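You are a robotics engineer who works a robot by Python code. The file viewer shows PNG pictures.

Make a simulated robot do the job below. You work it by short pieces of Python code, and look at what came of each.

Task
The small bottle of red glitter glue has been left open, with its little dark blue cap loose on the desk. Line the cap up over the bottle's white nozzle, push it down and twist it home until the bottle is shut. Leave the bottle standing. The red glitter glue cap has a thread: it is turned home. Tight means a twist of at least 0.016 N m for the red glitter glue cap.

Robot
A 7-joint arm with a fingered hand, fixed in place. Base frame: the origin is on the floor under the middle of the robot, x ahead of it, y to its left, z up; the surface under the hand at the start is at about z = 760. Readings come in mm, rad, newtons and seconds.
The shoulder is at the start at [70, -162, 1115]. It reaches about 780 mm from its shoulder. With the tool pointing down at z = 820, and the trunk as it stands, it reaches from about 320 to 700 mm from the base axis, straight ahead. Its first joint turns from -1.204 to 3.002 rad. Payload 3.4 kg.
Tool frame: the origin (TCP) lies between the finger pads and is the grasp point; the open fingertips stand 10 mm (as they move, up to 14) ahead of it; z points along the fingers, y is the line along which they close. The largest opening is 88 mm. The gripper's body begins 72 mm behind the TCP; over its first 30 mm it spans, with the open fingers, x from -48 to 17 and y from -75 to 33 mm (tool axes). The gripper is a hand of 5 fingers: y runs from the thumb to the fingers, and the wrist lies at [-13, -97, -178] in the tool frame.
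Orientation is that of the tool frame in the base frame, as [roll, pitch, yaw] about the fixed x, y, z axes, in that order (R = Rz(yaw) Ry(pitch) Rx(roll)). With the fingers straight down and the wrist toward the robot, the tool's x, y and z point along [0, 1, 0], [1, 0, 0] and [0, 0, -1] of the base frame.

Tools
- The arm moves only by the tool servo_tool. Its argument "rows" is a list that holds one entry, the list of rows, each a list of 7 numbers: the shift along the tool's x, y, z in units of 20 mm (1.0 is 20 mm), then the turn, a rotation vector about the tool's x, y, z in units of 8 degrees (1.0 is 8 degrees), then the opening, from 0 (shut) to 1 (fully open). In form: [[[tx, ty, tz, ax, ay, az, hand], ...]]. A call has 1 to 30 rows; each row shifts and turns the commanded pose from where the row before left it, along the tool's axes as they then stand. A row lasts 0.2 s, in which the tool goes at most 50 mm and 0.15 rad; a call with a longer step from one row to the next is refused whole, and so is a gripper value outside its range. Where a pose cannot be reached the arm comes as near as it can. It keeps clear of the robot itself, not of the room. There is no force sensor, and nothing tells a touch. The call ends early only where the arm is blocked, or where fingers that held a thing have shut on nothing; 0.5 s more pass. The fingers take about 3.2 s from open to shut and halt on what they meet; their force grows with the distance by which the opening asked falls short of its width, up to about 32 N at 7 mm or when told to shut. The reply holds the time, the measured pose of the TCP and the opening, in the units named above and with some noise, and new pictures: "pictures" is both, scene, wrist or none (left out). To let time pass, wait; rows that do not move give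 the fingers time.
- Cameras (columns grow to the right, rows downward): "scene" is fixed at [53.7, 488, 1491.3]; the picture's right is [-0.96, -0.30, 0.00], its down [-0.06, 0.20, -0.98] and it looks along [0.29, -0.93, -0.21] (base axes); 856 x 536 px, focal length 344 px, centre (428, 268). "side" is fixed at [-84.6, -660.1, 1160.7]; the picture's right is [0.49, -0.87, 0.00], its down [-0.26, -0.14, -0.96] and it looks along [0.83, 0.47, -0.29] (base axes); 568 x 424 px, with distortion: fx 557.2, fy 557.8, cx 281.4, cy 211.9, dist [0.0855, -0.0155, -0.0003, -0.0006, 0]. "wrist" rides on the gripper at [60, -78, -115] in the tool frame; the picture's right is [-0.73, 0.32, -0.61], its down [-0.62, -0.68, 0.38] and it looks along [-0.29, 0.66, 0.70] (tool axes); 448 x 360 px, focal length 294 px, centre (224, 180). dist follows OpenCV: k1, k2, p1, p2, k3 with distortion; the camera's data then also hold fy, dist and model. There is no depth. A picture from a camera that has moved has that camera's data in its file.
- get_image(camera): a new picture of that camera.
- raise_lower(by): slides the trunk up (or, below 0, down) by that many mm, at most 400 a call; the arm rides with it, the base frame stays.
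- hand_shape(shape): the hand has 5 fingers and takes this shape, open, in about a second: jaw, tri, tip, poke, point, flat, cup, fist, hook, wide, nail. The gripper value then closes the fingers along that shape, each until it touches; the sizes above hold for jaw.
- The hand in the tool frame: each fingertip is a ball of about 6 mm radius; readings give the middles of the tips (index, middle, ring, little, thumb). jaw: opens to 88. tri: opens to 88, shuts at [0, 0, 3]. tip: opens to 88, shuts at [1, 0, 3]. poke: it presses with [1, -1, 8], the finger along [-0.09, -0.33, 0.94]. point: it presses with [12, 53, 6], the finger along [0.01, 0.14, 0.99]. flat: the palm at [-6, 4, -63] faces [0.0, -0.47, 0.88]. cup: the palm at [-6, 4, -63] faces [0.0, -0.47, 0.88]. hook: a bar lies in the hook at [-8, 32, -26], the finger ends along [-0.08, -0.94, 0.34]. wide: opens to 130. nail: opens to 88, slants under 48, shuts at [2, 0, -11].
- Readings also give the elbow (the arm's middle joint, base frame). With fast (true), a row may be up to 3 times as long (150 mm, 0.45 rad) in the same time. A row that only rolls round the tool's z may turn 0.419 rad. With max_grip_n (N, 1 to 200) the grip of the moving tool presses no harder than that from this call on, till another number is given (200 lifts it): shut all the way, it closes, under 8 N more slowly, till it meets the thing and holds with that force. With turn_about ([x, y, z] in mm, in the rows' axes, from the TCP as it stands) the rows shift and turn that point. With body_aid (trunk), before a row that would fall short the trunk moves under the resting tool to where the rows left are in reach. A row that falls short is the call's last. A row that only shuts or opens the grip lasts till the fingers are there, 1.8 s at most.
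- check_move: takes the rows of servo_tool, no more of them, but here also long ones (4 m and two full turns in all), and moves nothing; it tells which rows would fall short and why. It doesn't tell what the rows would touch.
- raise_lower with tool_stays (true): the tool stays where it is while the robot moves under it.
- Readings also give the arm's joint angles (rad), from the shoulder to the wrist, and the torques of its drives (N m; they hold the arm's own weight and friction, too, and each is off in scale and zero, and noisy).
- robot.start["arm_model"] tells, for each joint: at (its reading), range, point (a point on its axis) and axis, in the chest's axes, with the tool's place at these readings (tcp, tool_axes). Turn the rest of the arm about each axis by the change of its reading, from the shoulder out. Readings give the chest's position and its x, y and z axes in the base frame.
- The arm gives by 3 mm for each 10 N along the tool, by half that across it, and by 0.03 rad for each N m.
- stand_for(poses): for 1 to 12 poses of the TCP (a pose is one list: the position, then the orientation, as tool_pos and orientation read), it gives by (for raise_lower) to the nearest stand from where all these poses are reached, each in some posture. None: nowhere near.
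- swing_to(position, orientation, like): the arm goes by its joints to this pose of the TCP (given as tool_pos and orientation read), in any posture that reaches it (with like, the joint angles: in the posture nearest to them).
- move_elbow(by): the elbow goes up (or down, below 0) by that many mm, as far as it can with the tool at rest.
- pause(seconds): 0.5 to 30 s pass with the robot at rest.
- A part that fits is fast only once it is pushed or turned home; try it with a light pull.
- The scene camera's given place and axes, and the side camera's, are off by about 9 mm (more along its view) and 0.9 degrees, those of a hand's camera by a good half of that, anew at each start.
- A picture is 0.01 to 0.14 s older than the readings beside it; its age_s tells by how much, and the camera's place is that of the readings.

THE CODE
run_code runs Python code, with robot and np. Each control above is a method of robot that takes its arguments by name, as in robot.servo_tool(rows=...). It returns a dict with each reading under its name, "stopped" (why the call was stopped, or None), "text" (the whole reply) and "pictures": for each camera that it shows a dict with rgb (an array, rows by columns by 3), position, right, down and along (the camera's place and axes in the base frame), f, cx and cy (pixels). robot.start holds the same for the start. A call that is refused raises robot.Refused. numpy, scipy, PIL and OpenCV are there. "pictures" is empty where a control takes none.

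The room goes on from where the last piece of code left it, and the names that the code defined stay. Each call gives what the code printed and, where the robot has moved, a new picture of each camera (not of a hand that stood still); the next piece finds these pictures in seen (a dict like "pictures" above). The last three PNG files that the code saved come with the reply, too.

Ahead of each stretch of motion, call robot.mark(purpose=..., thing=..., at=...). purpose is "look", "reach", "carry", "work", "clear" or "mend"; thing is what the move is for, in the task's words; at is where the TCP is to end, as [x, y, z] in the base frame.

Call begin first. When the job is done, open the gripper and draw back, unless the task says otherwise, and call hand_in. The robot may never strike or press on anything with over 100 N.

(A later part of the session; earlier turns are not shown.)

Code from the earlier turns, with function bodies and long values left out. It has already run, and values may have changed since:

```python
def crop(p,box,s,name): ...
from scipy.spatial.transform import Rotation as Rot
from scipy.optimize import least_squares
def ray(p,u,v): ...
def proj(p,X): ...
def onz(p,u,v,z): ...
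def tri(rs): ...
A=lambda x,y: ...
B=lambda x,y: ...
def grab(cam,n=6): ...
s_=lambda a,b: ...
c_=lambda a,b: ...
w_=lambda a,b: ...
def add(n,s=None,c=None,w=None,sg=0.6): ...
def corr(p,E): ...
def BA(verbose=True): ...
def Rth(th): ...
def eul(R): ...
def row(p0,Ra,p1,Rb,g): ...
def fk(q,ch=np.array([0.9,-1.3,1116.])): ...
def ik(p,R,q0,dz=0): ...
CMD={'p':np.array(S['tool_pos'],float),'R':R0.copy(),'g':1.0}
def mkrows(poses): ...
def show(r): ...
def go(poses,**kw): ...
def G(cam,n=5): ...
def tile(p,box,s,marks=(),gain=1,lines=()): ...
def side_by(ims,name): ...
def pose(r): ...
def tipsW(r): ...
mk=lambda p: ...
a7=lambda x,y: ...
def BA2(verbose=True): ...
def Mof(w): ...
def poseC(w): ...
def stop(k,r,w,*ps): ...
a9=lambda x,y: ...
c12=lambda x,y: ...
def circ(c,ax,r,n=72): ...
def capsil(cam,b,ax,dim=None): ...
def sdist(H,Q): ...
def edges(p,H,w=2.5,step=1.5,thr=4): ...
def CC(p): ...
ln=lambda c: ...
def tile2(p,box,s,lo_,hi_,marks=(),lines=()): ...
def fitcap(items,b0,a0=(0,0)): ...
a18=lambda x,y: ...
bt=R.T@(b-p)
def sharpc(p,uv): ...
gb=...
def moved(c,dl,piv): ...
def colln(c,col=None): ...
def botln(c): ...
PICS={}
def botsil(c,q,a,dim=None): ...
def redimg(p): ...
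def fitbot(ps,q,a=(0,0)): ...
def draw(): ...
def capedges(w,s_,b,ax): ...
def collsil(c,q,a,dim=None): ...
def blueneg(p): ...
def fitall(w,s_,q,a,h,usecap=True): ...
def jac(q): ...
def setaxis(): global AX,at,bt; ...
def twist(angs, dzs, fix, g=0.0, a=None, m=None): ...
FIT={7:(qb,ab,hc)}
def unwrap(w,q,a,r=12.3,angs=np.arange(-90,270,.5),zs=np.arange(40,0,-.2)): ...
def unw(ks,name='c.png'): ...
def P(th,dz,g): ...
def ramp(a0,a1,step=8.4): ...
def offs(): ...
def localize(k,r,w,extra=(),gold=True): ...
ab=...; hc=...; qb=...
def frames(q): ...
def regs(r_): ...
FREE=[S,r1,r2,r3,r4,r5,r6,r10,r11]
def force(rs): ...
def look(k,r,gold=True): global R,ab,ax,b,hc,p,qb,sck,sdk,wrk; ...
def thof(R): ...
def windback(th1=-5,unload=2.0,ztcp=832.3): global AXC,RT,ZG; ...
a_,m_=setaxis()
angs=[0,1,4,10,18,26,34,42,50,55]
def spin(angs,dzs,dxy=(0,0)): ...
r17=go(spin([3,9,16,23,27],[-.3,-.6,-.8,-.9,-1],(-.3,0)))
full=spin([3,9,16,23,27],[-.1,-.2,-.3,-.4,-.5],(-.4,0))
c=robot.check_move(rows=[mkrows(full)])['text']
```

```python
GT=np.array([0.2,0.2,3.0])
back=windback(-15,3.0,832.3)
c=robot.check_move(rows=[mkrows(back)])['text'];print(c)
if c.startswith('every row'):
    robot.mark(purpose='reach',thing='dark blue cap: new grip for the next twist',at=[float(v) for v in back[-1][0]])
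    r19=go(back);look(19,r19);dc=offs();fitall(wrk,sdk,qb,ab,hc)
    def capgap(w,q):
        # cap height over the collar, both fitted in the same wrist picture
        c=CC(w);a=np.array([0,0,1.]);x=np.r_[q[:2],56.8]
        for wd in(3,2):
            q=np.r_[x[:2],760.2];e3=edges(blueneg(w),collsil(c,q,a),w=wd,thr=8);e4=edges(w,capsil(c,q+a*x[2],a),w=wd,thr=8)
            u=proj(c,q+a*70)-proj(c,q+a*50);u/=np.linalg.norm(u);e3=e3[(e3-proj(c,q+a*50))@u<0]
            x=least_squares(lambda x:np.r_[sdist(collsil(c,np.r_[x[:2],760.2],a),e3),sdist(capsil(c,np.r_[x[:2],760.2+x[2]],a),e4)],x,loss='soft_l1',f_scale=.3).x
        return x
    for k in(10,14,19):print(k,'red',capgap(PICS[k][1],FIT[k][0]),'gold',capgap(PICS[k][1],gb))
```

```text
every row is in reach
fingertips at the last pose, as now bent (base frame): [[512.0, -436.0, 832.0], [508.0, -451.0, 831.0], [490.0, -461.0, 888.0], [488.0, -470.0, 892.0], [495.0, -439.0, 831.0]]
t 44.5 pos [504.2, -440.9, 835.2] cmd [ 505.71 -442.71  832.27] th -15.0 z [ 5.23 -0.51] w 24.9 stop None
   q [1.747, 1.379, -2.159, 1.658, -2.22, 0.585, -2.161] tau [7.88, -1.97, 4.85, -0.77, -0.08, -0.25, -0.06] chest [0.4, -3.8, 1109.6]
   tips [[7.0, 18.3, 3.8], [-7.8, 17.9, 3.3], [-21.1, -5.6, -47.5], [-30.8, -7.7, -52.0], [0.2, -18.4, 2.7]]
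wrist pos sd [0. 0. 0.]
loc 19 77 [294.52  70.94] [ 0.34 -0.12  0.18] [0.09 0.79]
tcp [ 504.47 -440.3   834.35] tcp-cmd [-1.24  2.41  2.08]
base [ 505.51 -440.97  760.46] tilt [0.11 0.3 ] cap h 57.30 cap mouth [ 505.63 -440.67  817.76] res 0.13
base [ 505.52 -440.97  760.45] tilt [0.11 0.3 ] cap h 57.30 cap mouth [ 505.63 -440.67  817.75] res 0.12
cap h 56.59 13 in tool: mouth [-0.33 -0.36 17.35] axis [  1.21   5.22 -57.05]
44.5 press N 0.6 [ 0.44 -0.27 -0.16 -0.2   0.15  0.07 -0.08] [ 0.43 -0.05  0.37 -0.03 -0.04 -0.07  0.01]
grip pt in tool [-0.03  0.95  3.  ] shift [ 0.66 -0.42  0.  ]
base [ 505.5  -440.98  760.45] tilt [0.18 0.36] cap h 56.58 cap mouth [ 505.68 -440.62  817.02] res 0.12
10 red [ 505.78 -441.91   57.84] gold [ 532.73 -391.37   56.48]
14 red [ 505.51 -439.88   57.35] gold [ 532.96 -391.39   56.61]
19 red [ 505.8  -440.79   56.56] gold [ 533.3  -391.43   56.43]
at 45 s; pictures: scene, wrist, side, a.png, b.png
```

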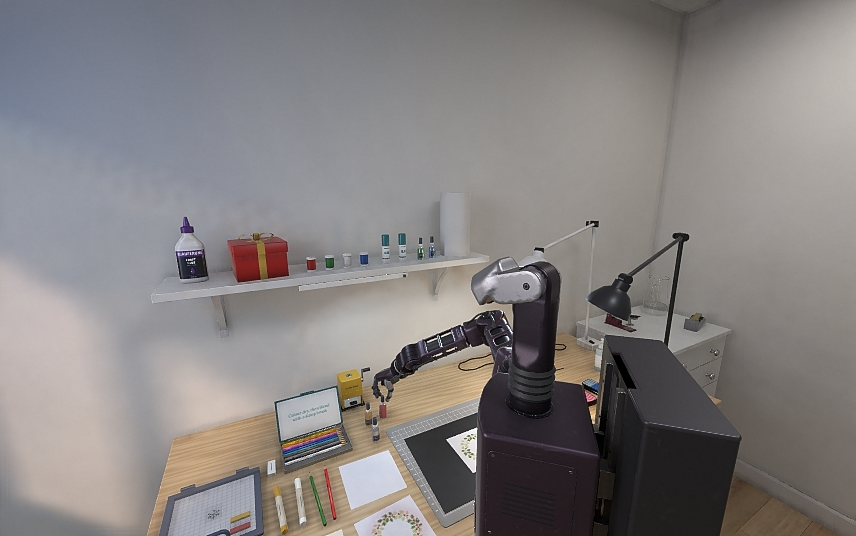

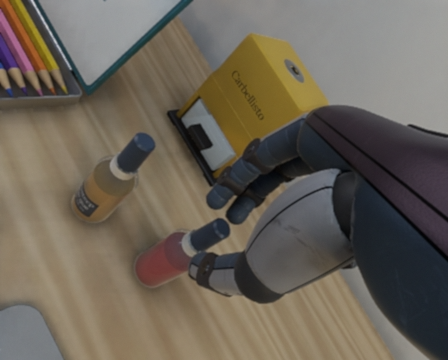

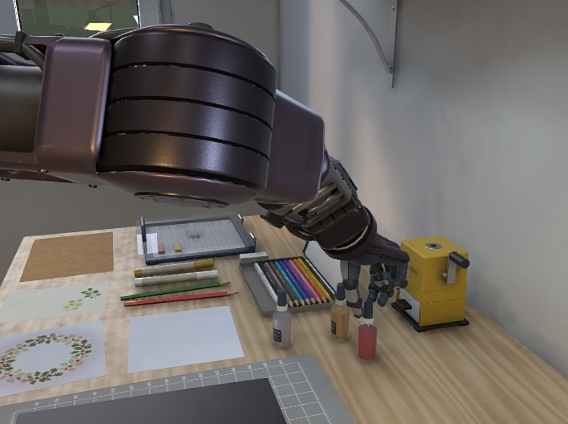

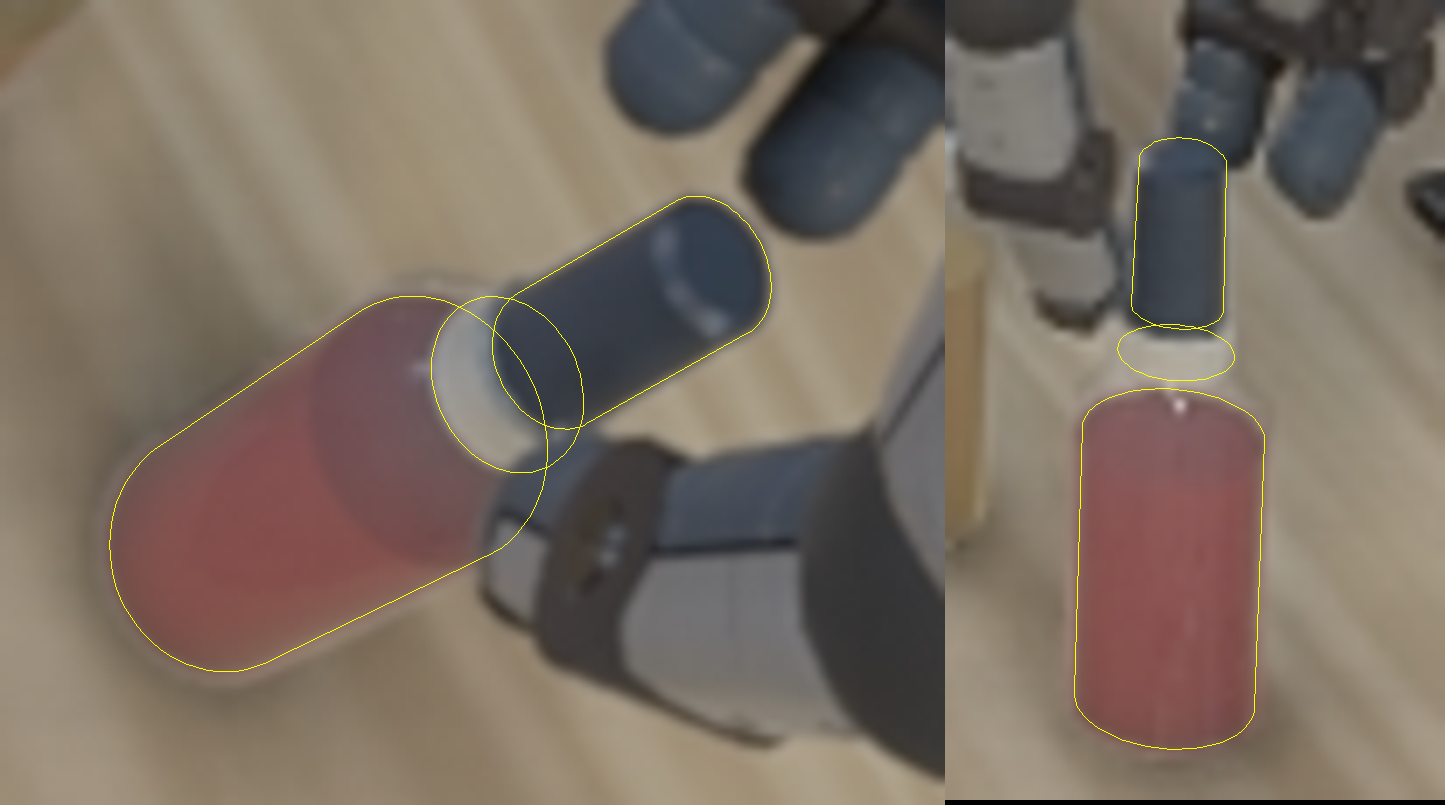

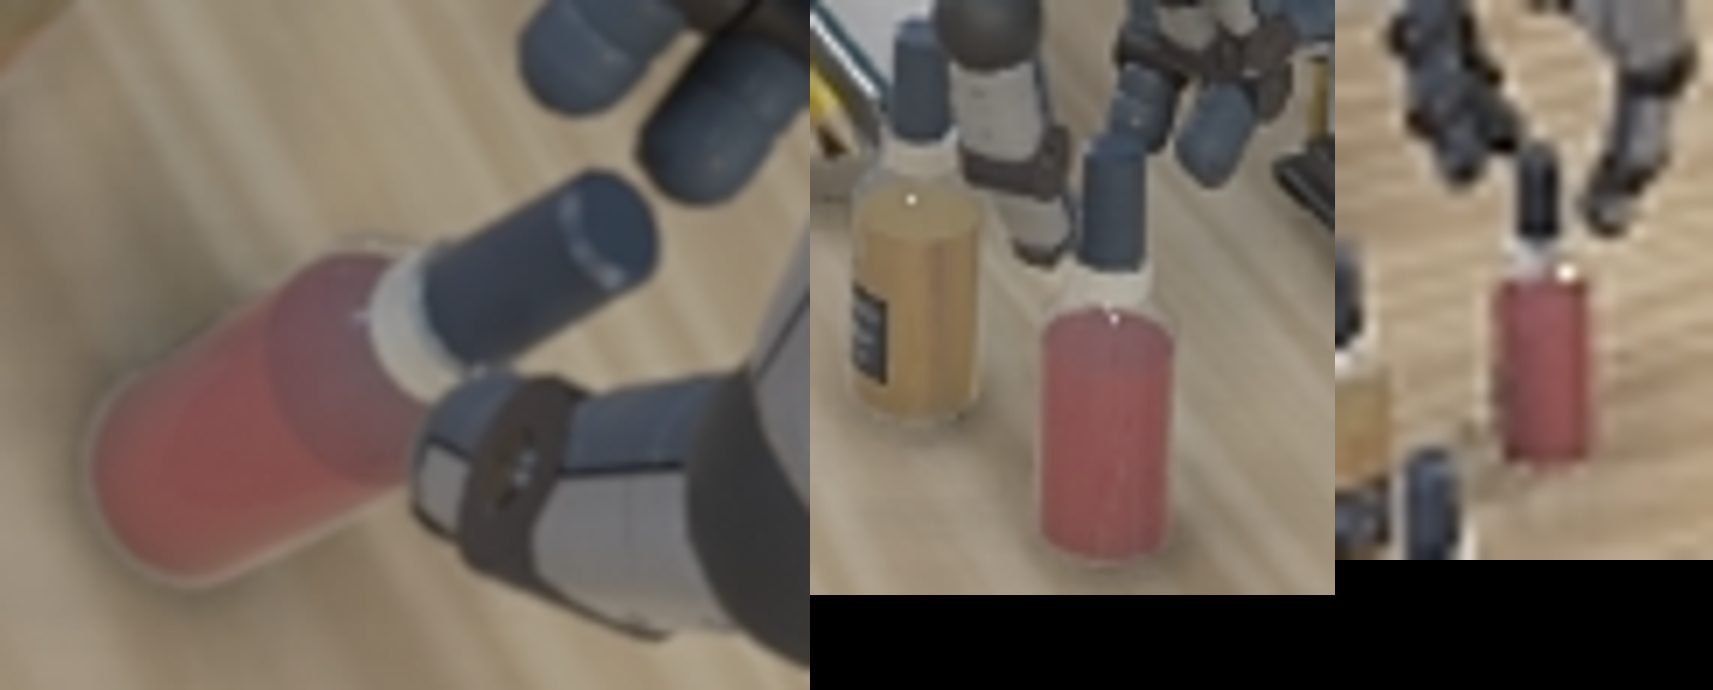

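```python
FREE.append(r19)
r20=go([(CMD['p'],CMD['R'],0.)],max_grip_n=11);look(20,r20)
```

```text
t 46.5 pos [504.2, -440.9, 835.3] cmd [ 505.71 -442.71  832.27] th -15.1 z [ 5.23 -0.52] w 1.6 stop None
   q [1.747, 1.379, -2.159, 1.658, -2.22, 0.586, -2.159] tau [7.38, -1.56, 4.73, -0.75, -0.17, -0.26, 0.01] chest [0.3, -3.7, 1109.6]
   tips [[7.9, 5.2, 4.4], [-6.5, 6.9, 3.0], [-21.2, -5.4, -51.0], [-30.7, -5.2, -56.3], [-1.7, -9.2, 1.9]]
wrist pos sd [0. 0. 0.]
loc 20 78 [294.72  71.26] [0.31 0.16 0.11] [ 0.1  -0.36]
tcp [ 504.46 -440.02  834.41] tcp-cmd [-1.25  2.69  2.15]
base [ 504.4  -441.87  760.6 ] tilt [0.45 0.47] cap h 57.30 cap mouth [ 504.85 -441.41  817.9 ] res 0.15
base [ 504.4  -441.87  760.6 ] tilt [0.45 0.46] cap h 57.30 cap mouth [ 504.85 -441.41  817.9 ] res 0.15
cap h 56.67 12 in tool: mouth [-1.5  -0.81 17.12] axis [  1.44   5.49 -57.02]
46.5 press N 0.6 [-0.1   0.16 -0.26 -0.17  0.04  0.06  0.  ] [ 0.43 -0.05  0.37 -0.03 -0.04 -0.07  0.01]
at 46 s; pictures: scene, wrist, side, a.png, b.png
```

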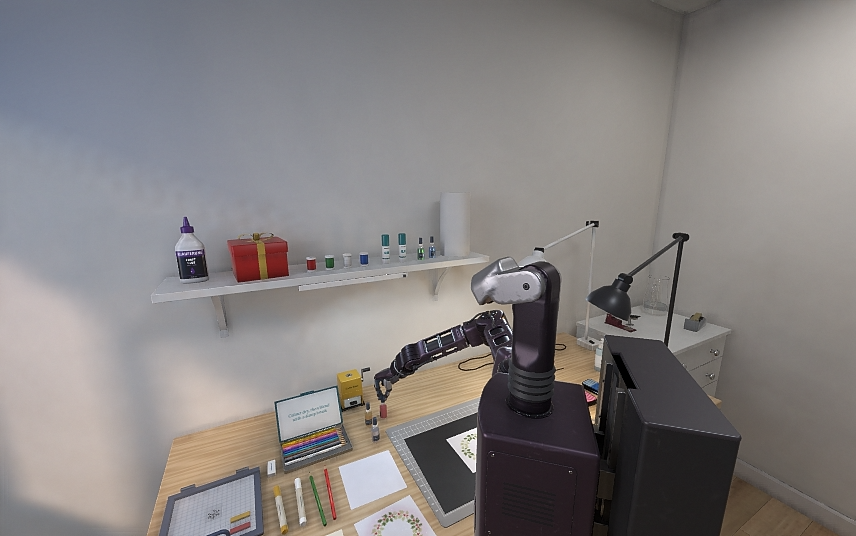

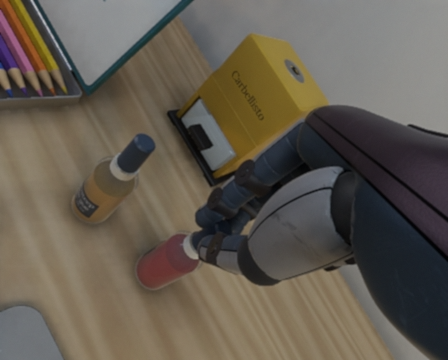

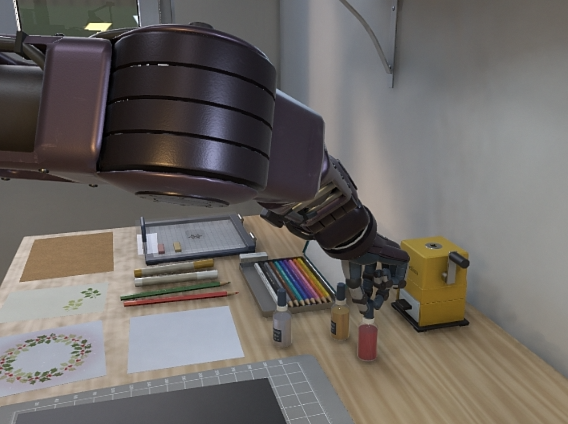

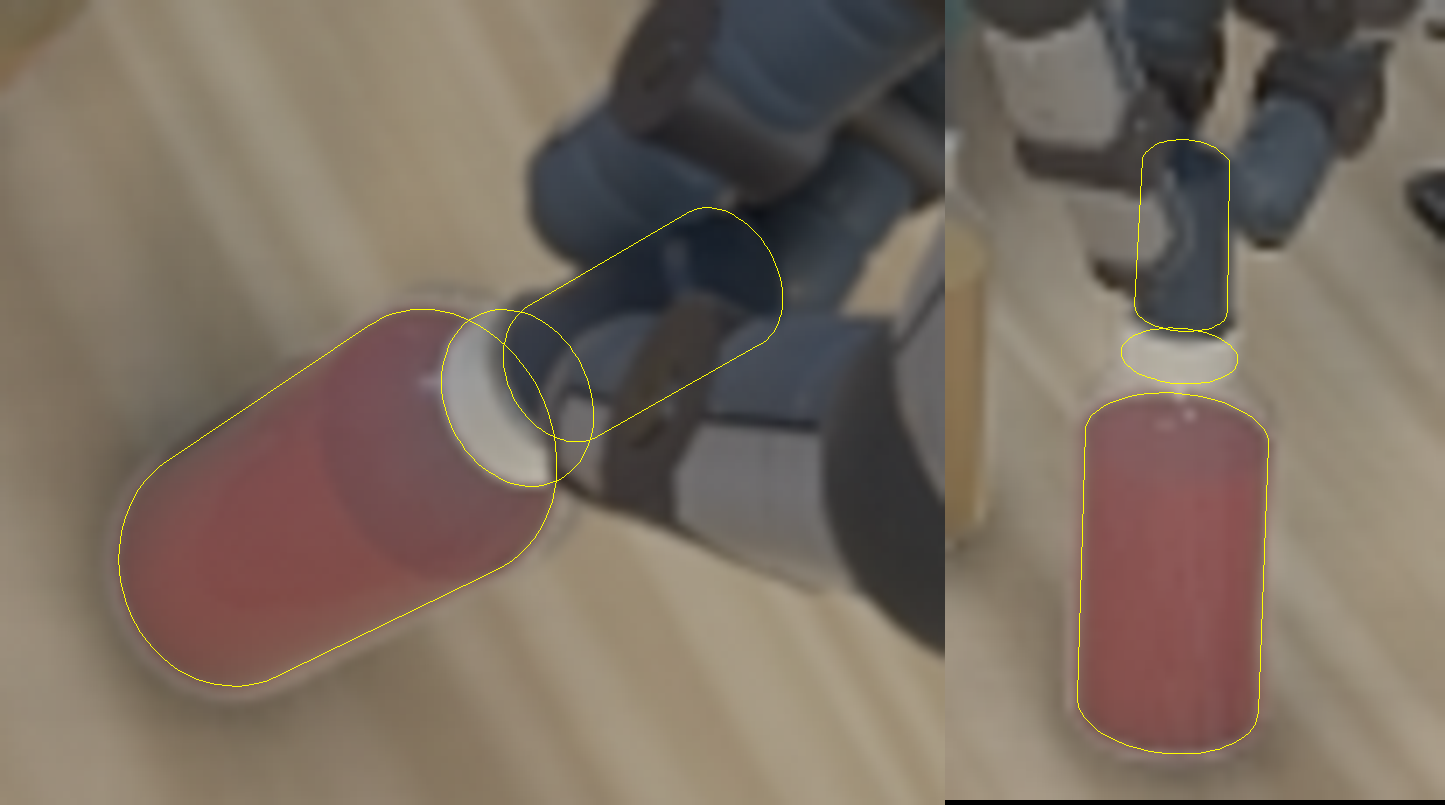

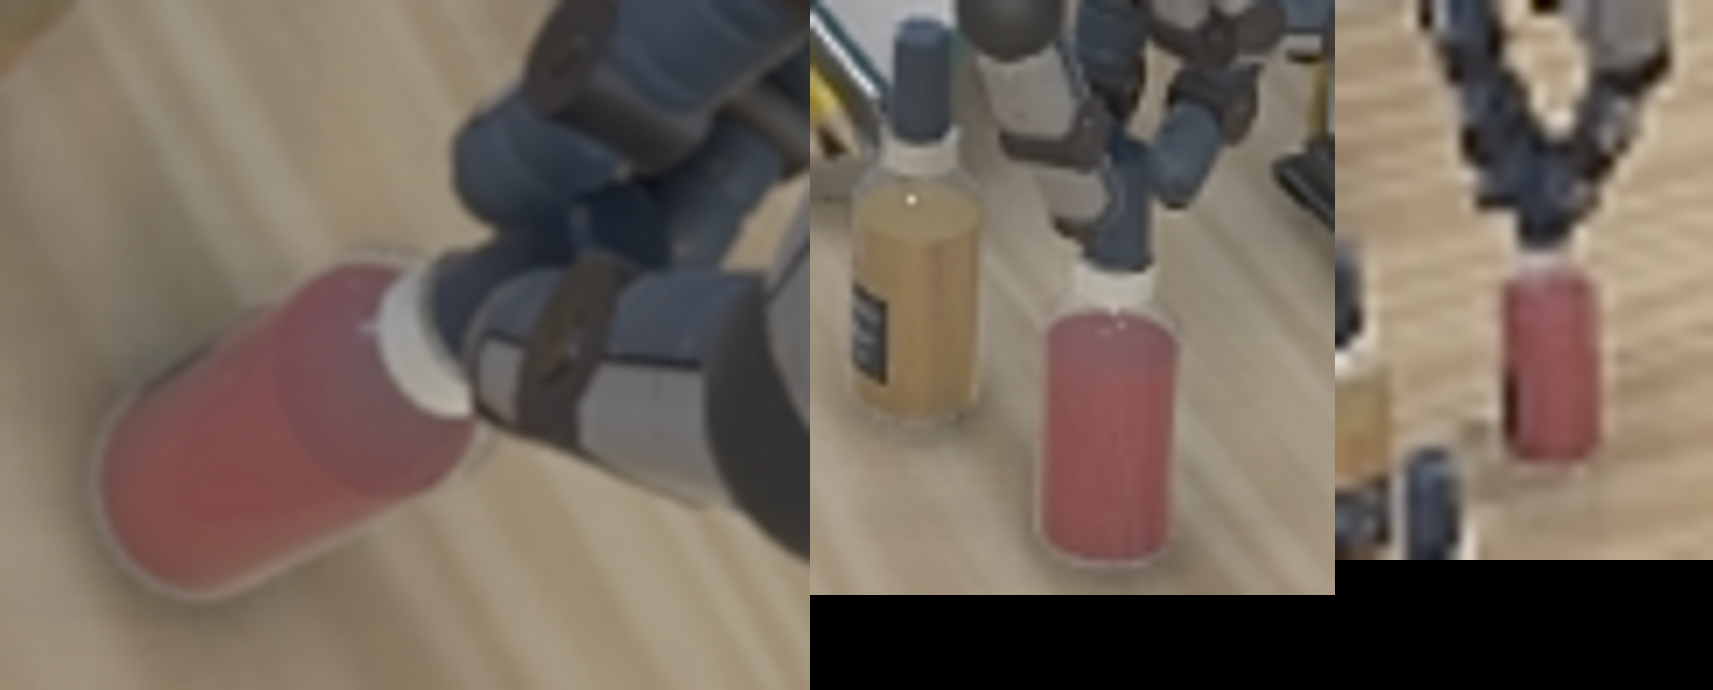

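```python
BIASA=np.radians([0.1,.3,0]);BIASQ=np.array([.1,-.2,.1])
a_,m_=setaxis()
angs=[0,0,2,6,13,20,27,32,35]
full=twist(angs,[-1.5,-3,-4.3,-5.1]+[-5.5]*5,[.5,.9]+[1]*7,0.,a_,m_)
full=[(q+np.array([.3,-.7,0])*min(1,an/30),Rb,g) for (q,Rb,g),an in zip(full,angs)]
c=robot.check_move(rows=[mkrows(full)])['text'];print(c)
robot.mark(purpose='work',thing='dark blue cap: twist it tight',at=[float(v) for v in full[-1][0]])
if c.startswith('every row'):
    r21=go(full);look(21,r21);unw([16,18,20,21])
```

```text
every row is in reach
fingertips at the last pose, as now bent (base frame): [[515.0, -442.0, 825.0], [505.0, -454.0, 826.0], [481.0, -449.0, 878.0], [474.0, -454.0, 883.0], [499.0, -437.0, 826.0]]
t 48.9 pos [504.1, -442.7, 833.3] cmd [ 506.2  -443.66  826.77] th -50.1 z [ 4.71 -3.48] w 1.5 stop None
   q [1.637, 1.244, -2.049, 1.707, -2.435, 1.098, -1.424] tau [5.8, 0.22, 2.01, -1.02, 0.27, 0.06, -0.06] chest [-0.4, -1.6, 1110.1]
   tips [[6.5, 2.9, 4.5], [-7.9, 8.8, 3.1], [-20.5, -3.6, -55.7], [-30.6, -4.7, -59.1], [0.2, -7.7, 2.0]]
wrist pos sd [0. 0. 0.]
loc 21 90 None [1.05 0.3  0.05] [ 0.18 -0.11]
tcp [ 504.73 -440.77  832.25] tcp-cmd [-1.47  2.89  5.48]
base [ 504.74 -442.11  760.63] tilt [-0.07 -1.14] cap h 57.30 cap mouth [ 504.67 -443.25  817.92] res 0.19
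base [ 504.74 -442.11  760.63] tilt [-0.06 -1.14] cap h 57.30 cap mouth [ 504.67 -443.25  817.92] res 0.19
cap h 57.30 0 in tool: mouth [-2.    0.43 14.4 ] axis [  0.64   6.55 -56.92]
48.9 press N 7.4 [-2.91  0.67 -2.75 -0.46  0.73  0.03 -0.07] [ 0.44 -0.02  0.32 -0.04 -0.1   0.    0.01]
at 49 s; pictures: scene, wrist, side, a.png, b.png, c.png
```

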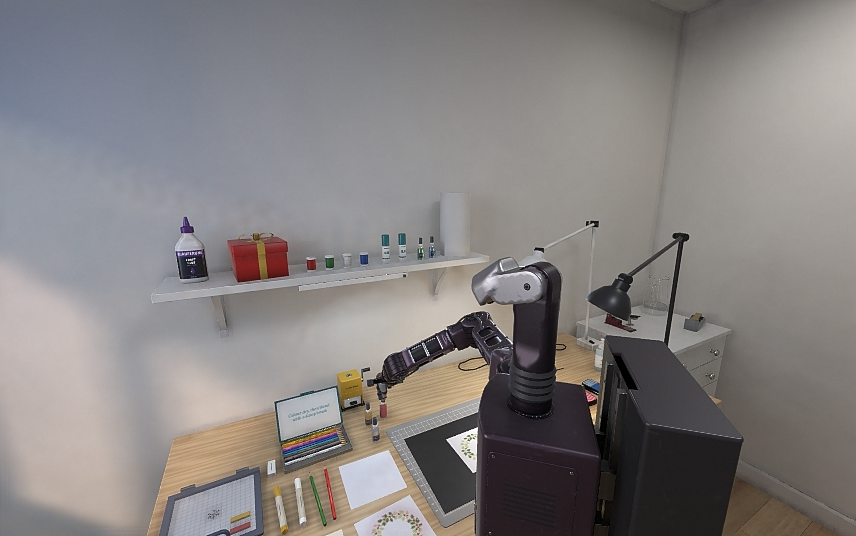

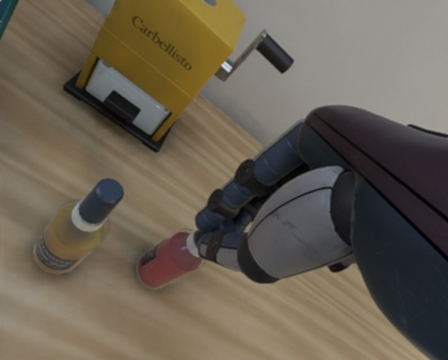

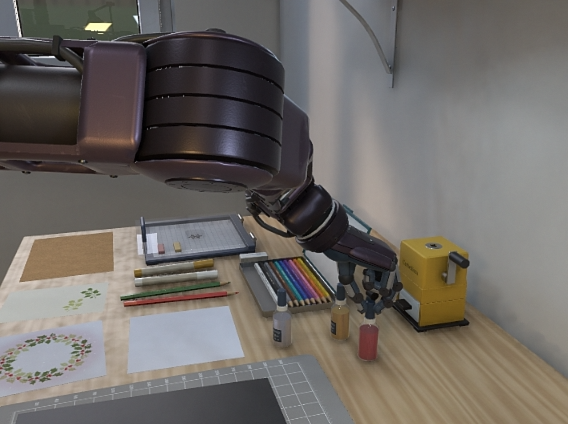

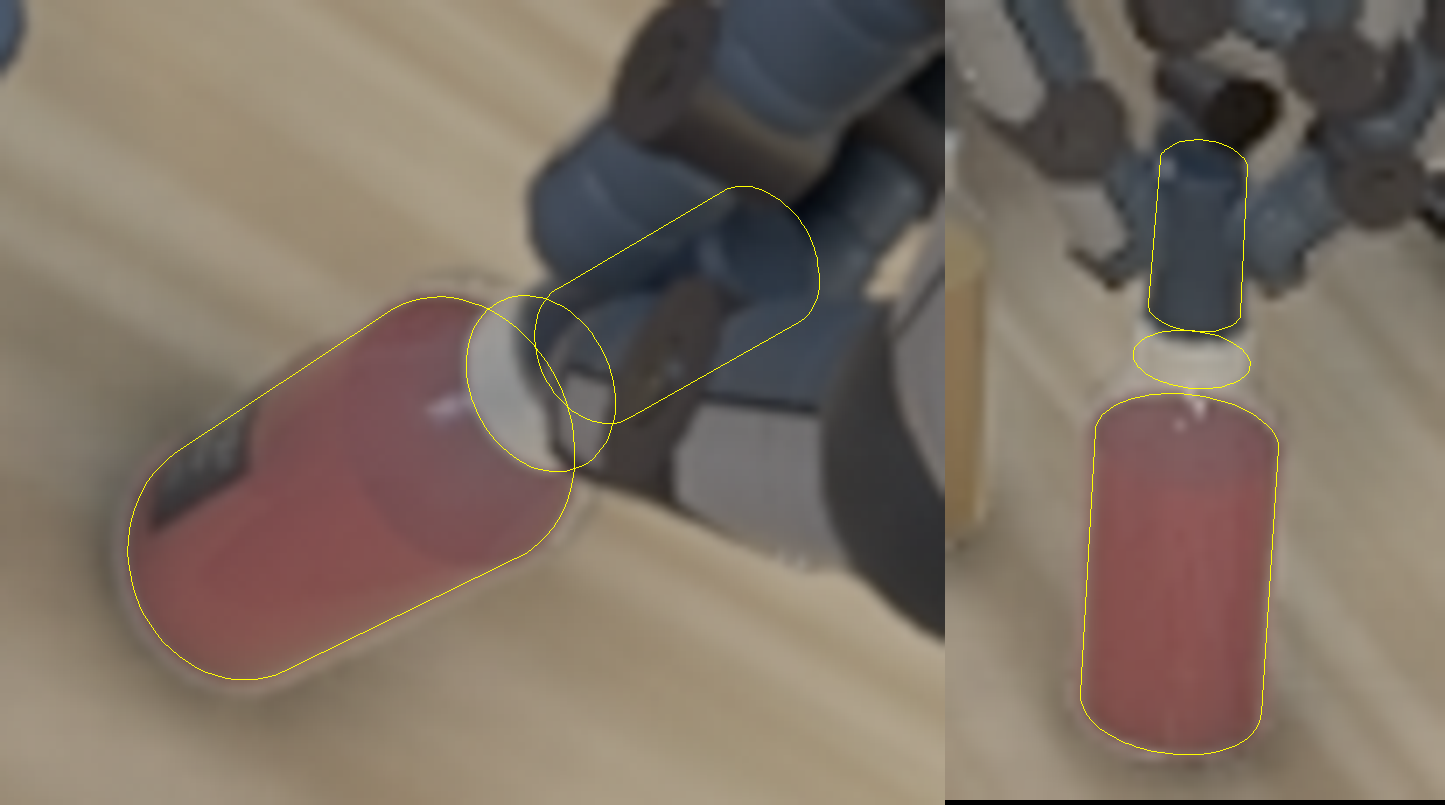

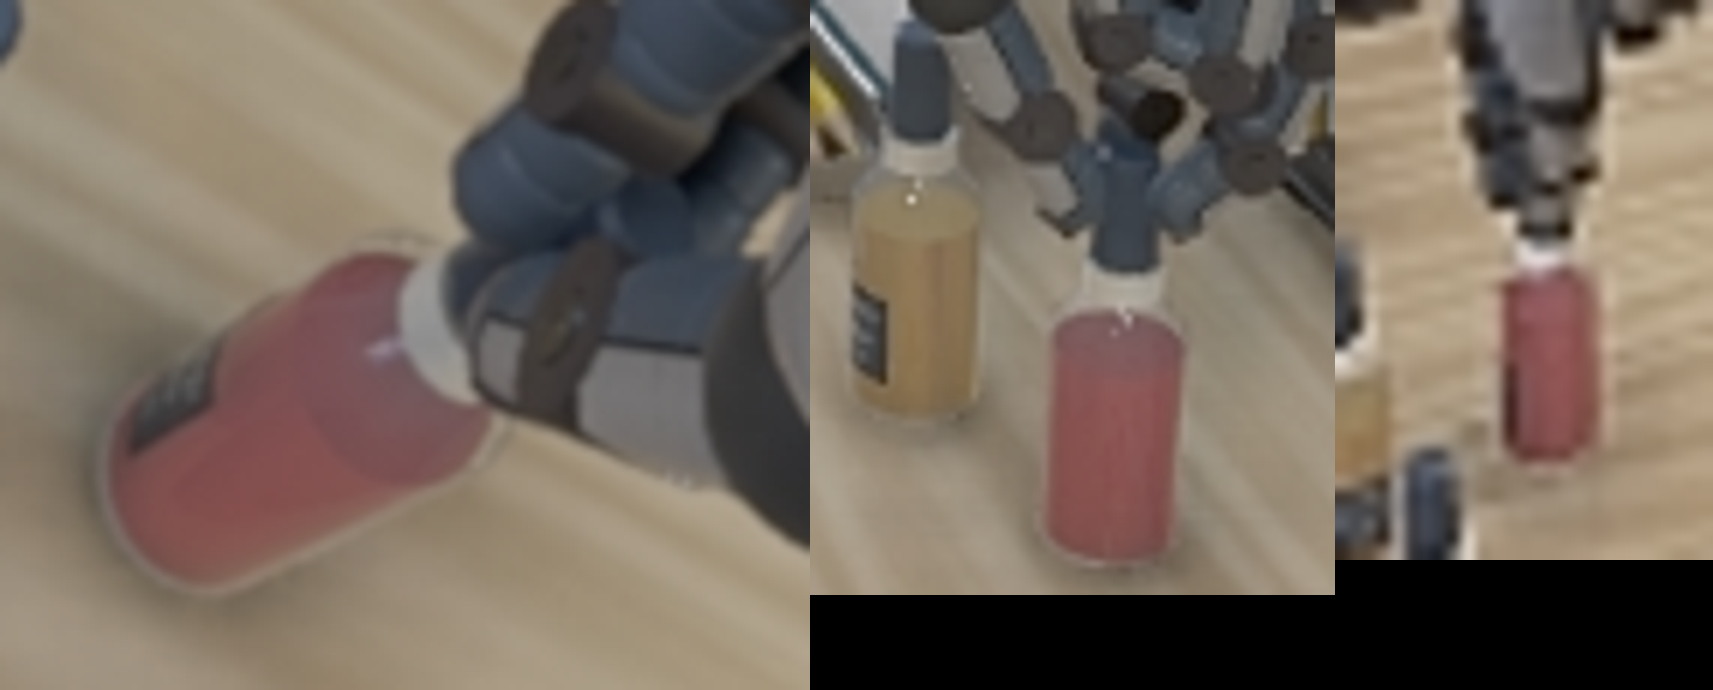

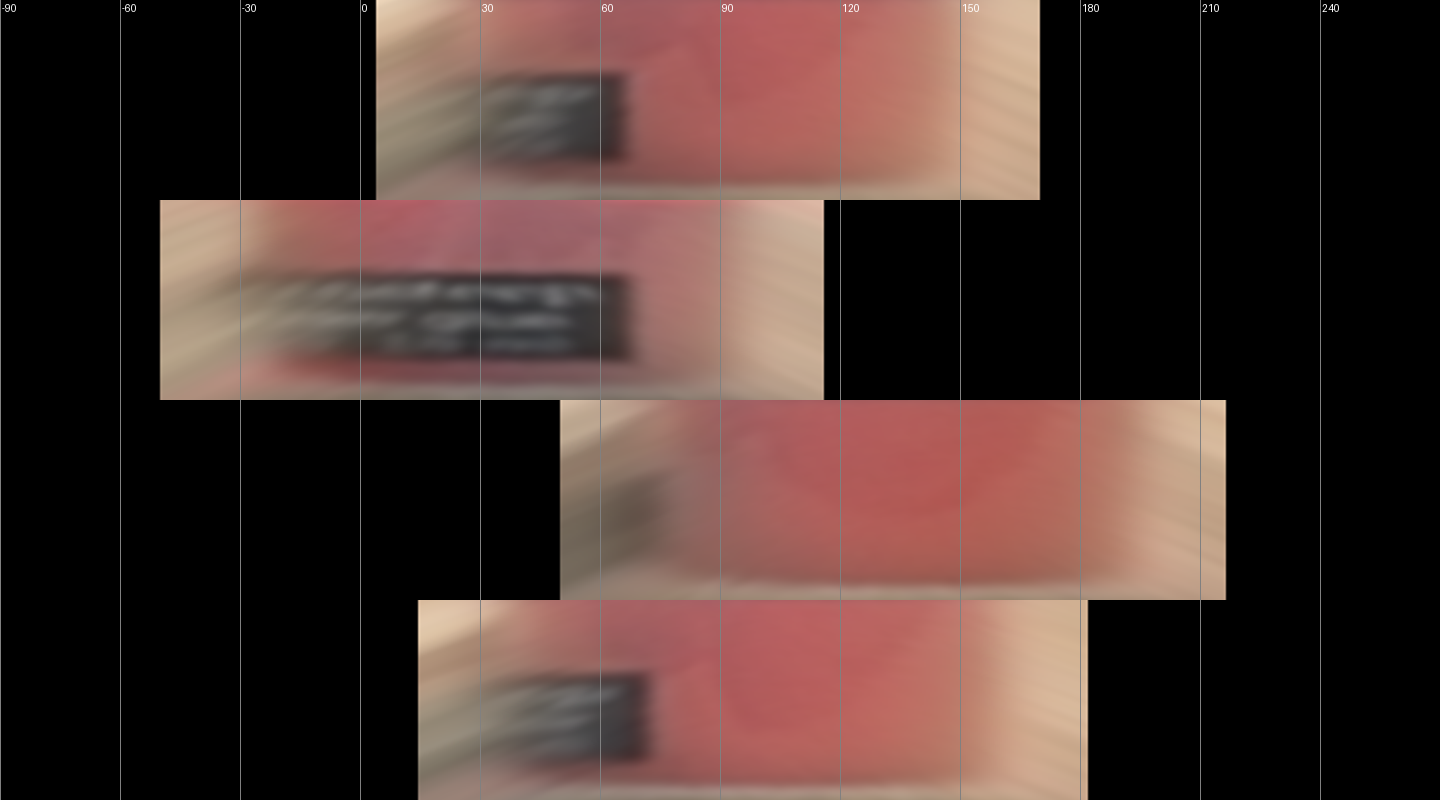

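```python
BIASA=np.radians([0,0,0]);BIASQ=np.array([0,0,.1])
a_,m_=setaxis()
full=twist([2,6,11,16,21,25],[-.1,-.2,-.3,-.4,-.5,-.5],[.4,.8]+[1]*4,0.,a_,m_)
r22=go(full);look(22,r22);unw([18,21,22])
```

```text
t 50.6 pos [507.2, -442.2, 832.2] cmd [ 507.43 -442.55  826.21] th -74.7 z [ 2.46 -6.18] w 3.1 stop None
   q [1.635, 1.063, -2.079, 1.583, -2.295, 1.395, -1.084] tau [7.58, 0.06, 2.56, -0.36, 0.16, 0.1, 0.04] chest [-0.9, -1.2, 1112.3]
   tips [[7.2, 2.1, 3.8], [-8.7, 9.5, 2.7], [-20.5, -3.6, -55.7], [-30.6, -4.7, -59.1], [-2.3, -7.1, 2.3]]
wrist pos sd [0. 0. 0.]
loc 22 97 None [ 0.16  1.08 -0.26] [0.12 0.27]
tcp [ 506.63 -439.93  831.24] tcp-cmd [-0.8   2.62  5.03]
base [ 505.59 -443.43  760.33] tilt [-0.18 -0.06] cap h 57.30 cap mouth [ 505.41 -443.5   817.63] res 0.16
base [ 505.58 -443.44  760.33] tilt [-0.16 -0.06] cap h 57.30 cap mouth [ 505.42 -443.5   817.63] res 0.14
cap h 56.10 4 in tool: mouth [-2.3   1.38 15.05] axis [  0.57   6.7  -56.9 ]
50.6 press N 5.8 [-2.72  0.43 -1.78  0.49  0.65 -0.11  0.03] [ 0.44 -0.02  0.25 -0.07 -0.11  0.05  0.01]
at 51 s; pictures: scene, wrist, side, a.png, b.png, c.png
```

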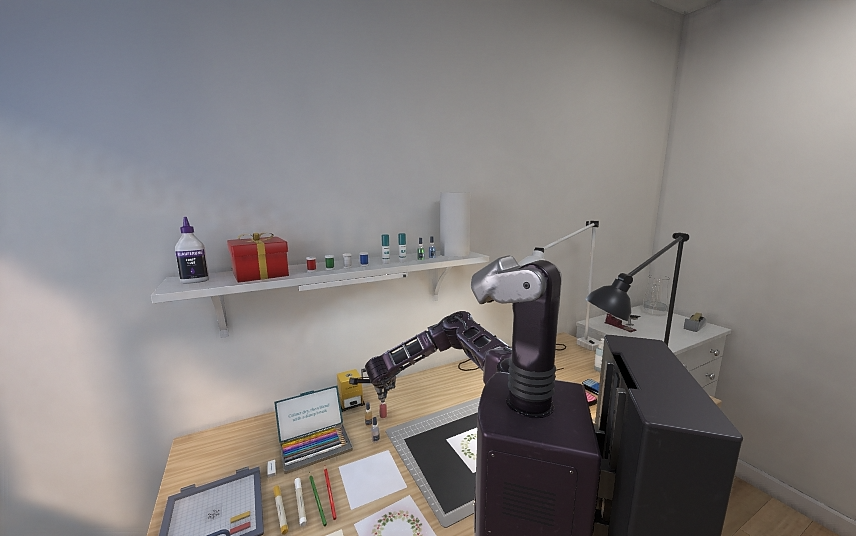

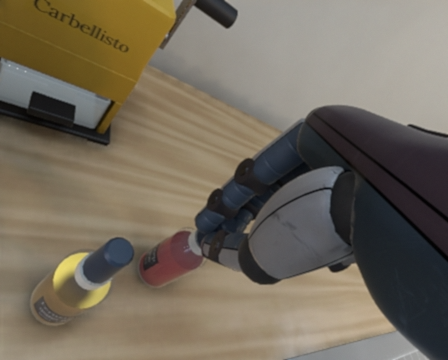

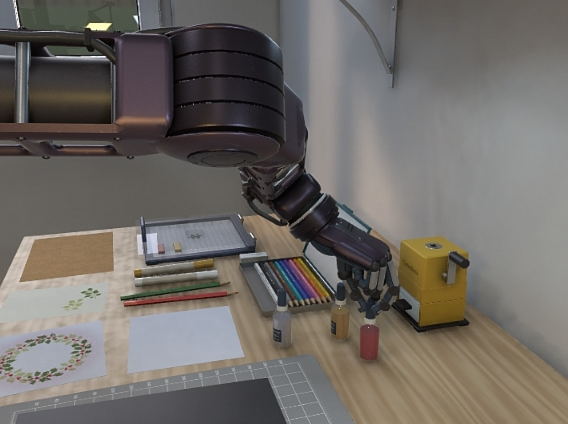

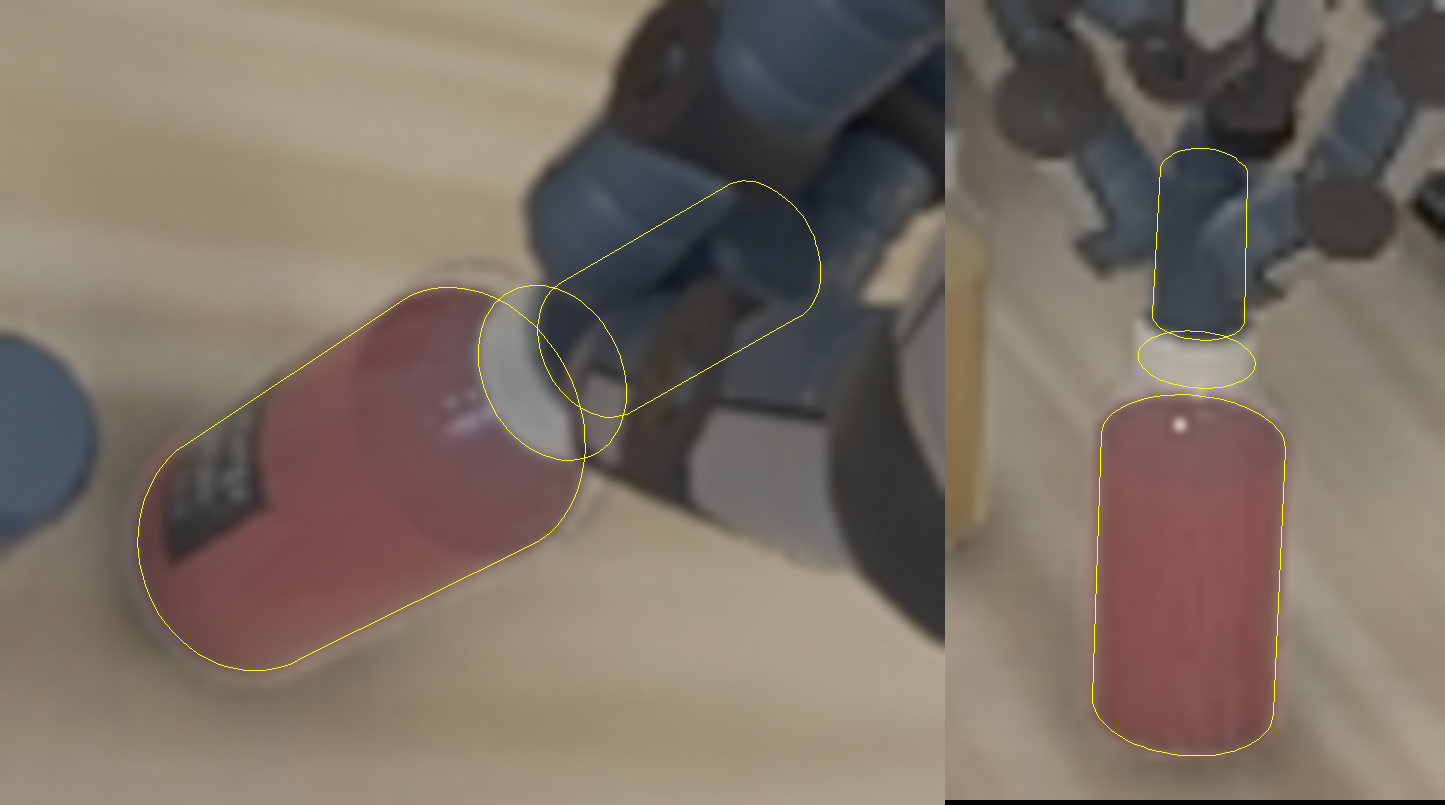

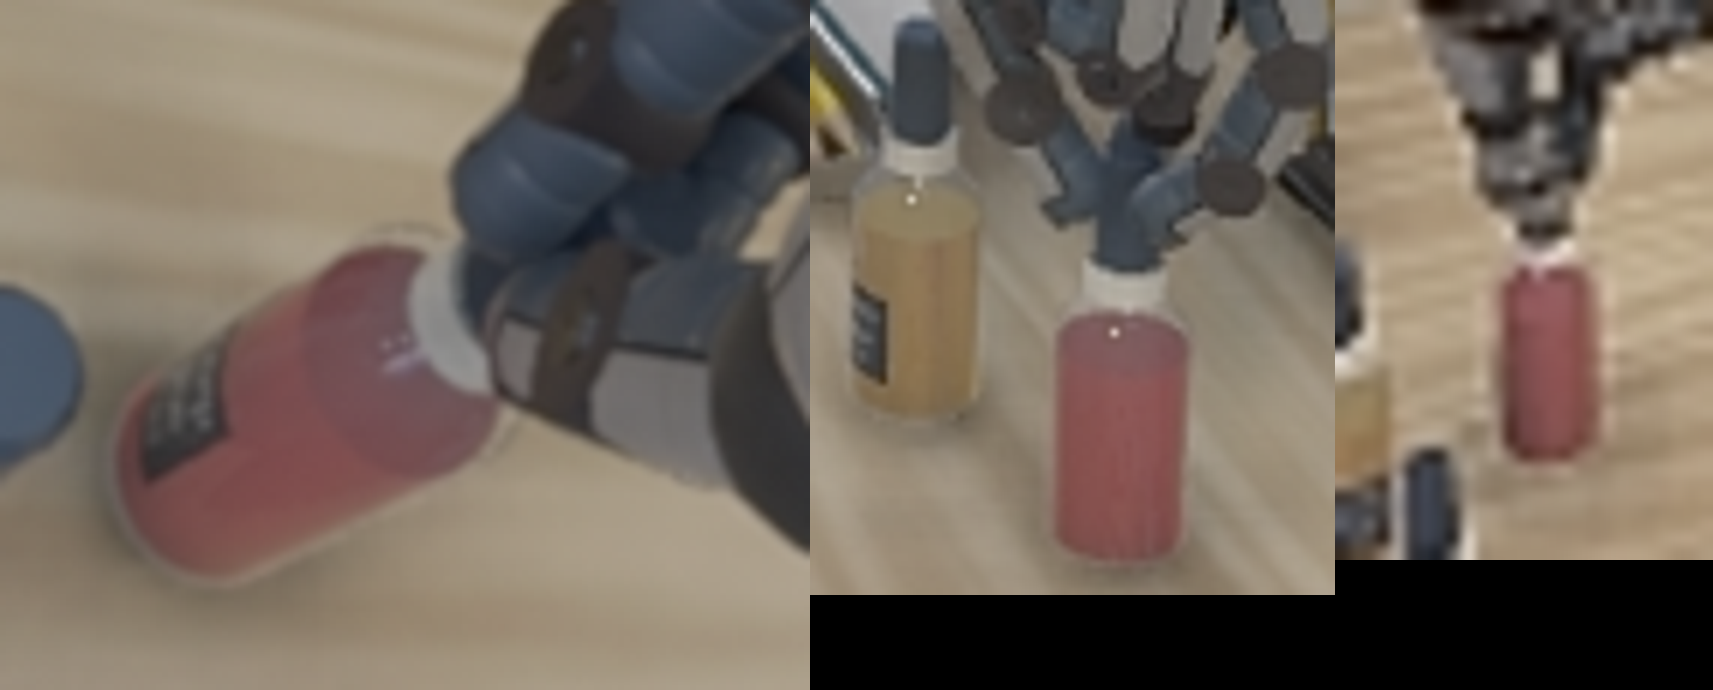

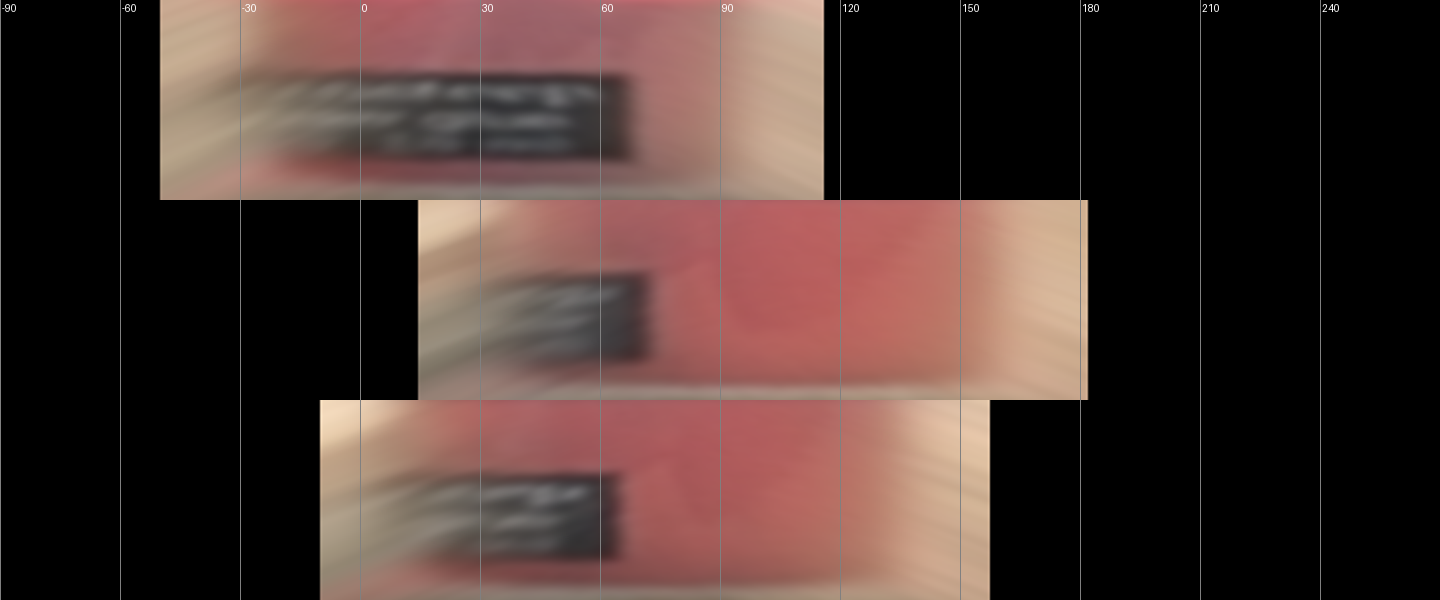

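```python
setaxis()
r23=go(spin([0.01,1,4,8,12,16],[-.9,-1.7,-2,-2,-2,-2]));look(23,r23);unw([21,22,23])
```

```text
t 52.2 pos [507.7, -441.8, 831.2] cmd [ 508.34 -443.05  824.21] th -90.9 z [ 0.41 -6.56] w 3.1 stop None
   q [1.759, 0.894, -2.321, 1.429, -2.025, 1.417, -0.874] tau [7.33, -0.86, 2.09, -0.46, 0.51, -0.33, 0.02] chest [0.2, -1.5, 1111.3]
   tips [[6.6, 0.4, 3.0], [-8.7, 9.5, 2.7], [-20.5, -3.6, -55.7], [-30.6, -4.7, -59.1], [-0.6, -6.8, 2.4]]
wrist pos sd [0. 0. 0.]
loc 23 100 None [-1.35  0.1   0.09] [0.18 0.14]
tcp [ 506.45 -440.16  830.28] tcp-cmd [-1.89  2.89  6.07]
base [ 504.08 -444.1   760.27] tilt [-0.09  0.25] cap h 57.30 cap mouth [ 503.99 -443.84  817.57] res 0.2
base [ 504.06 -444.09  760.27] tilt [-0.07  0.24] cap h 57.30 cap mouth [ 503.99 -443.86  817.57] res 0.2
cap h 56.09 2 in tool: mouth [-2.58  2.12 14.23] axis [  0.61   6.32 -56.95]
52.2 press N 9.6 [-4.18  0.47 -1.53  1.11  0.95 -0.64  0.01] [ 0.44 -0.05  0.17 -0.12 -0.09  0.07  0.01]
at 52 s; pictures: scene, wrist, side, a.png, b.png, c.png
```

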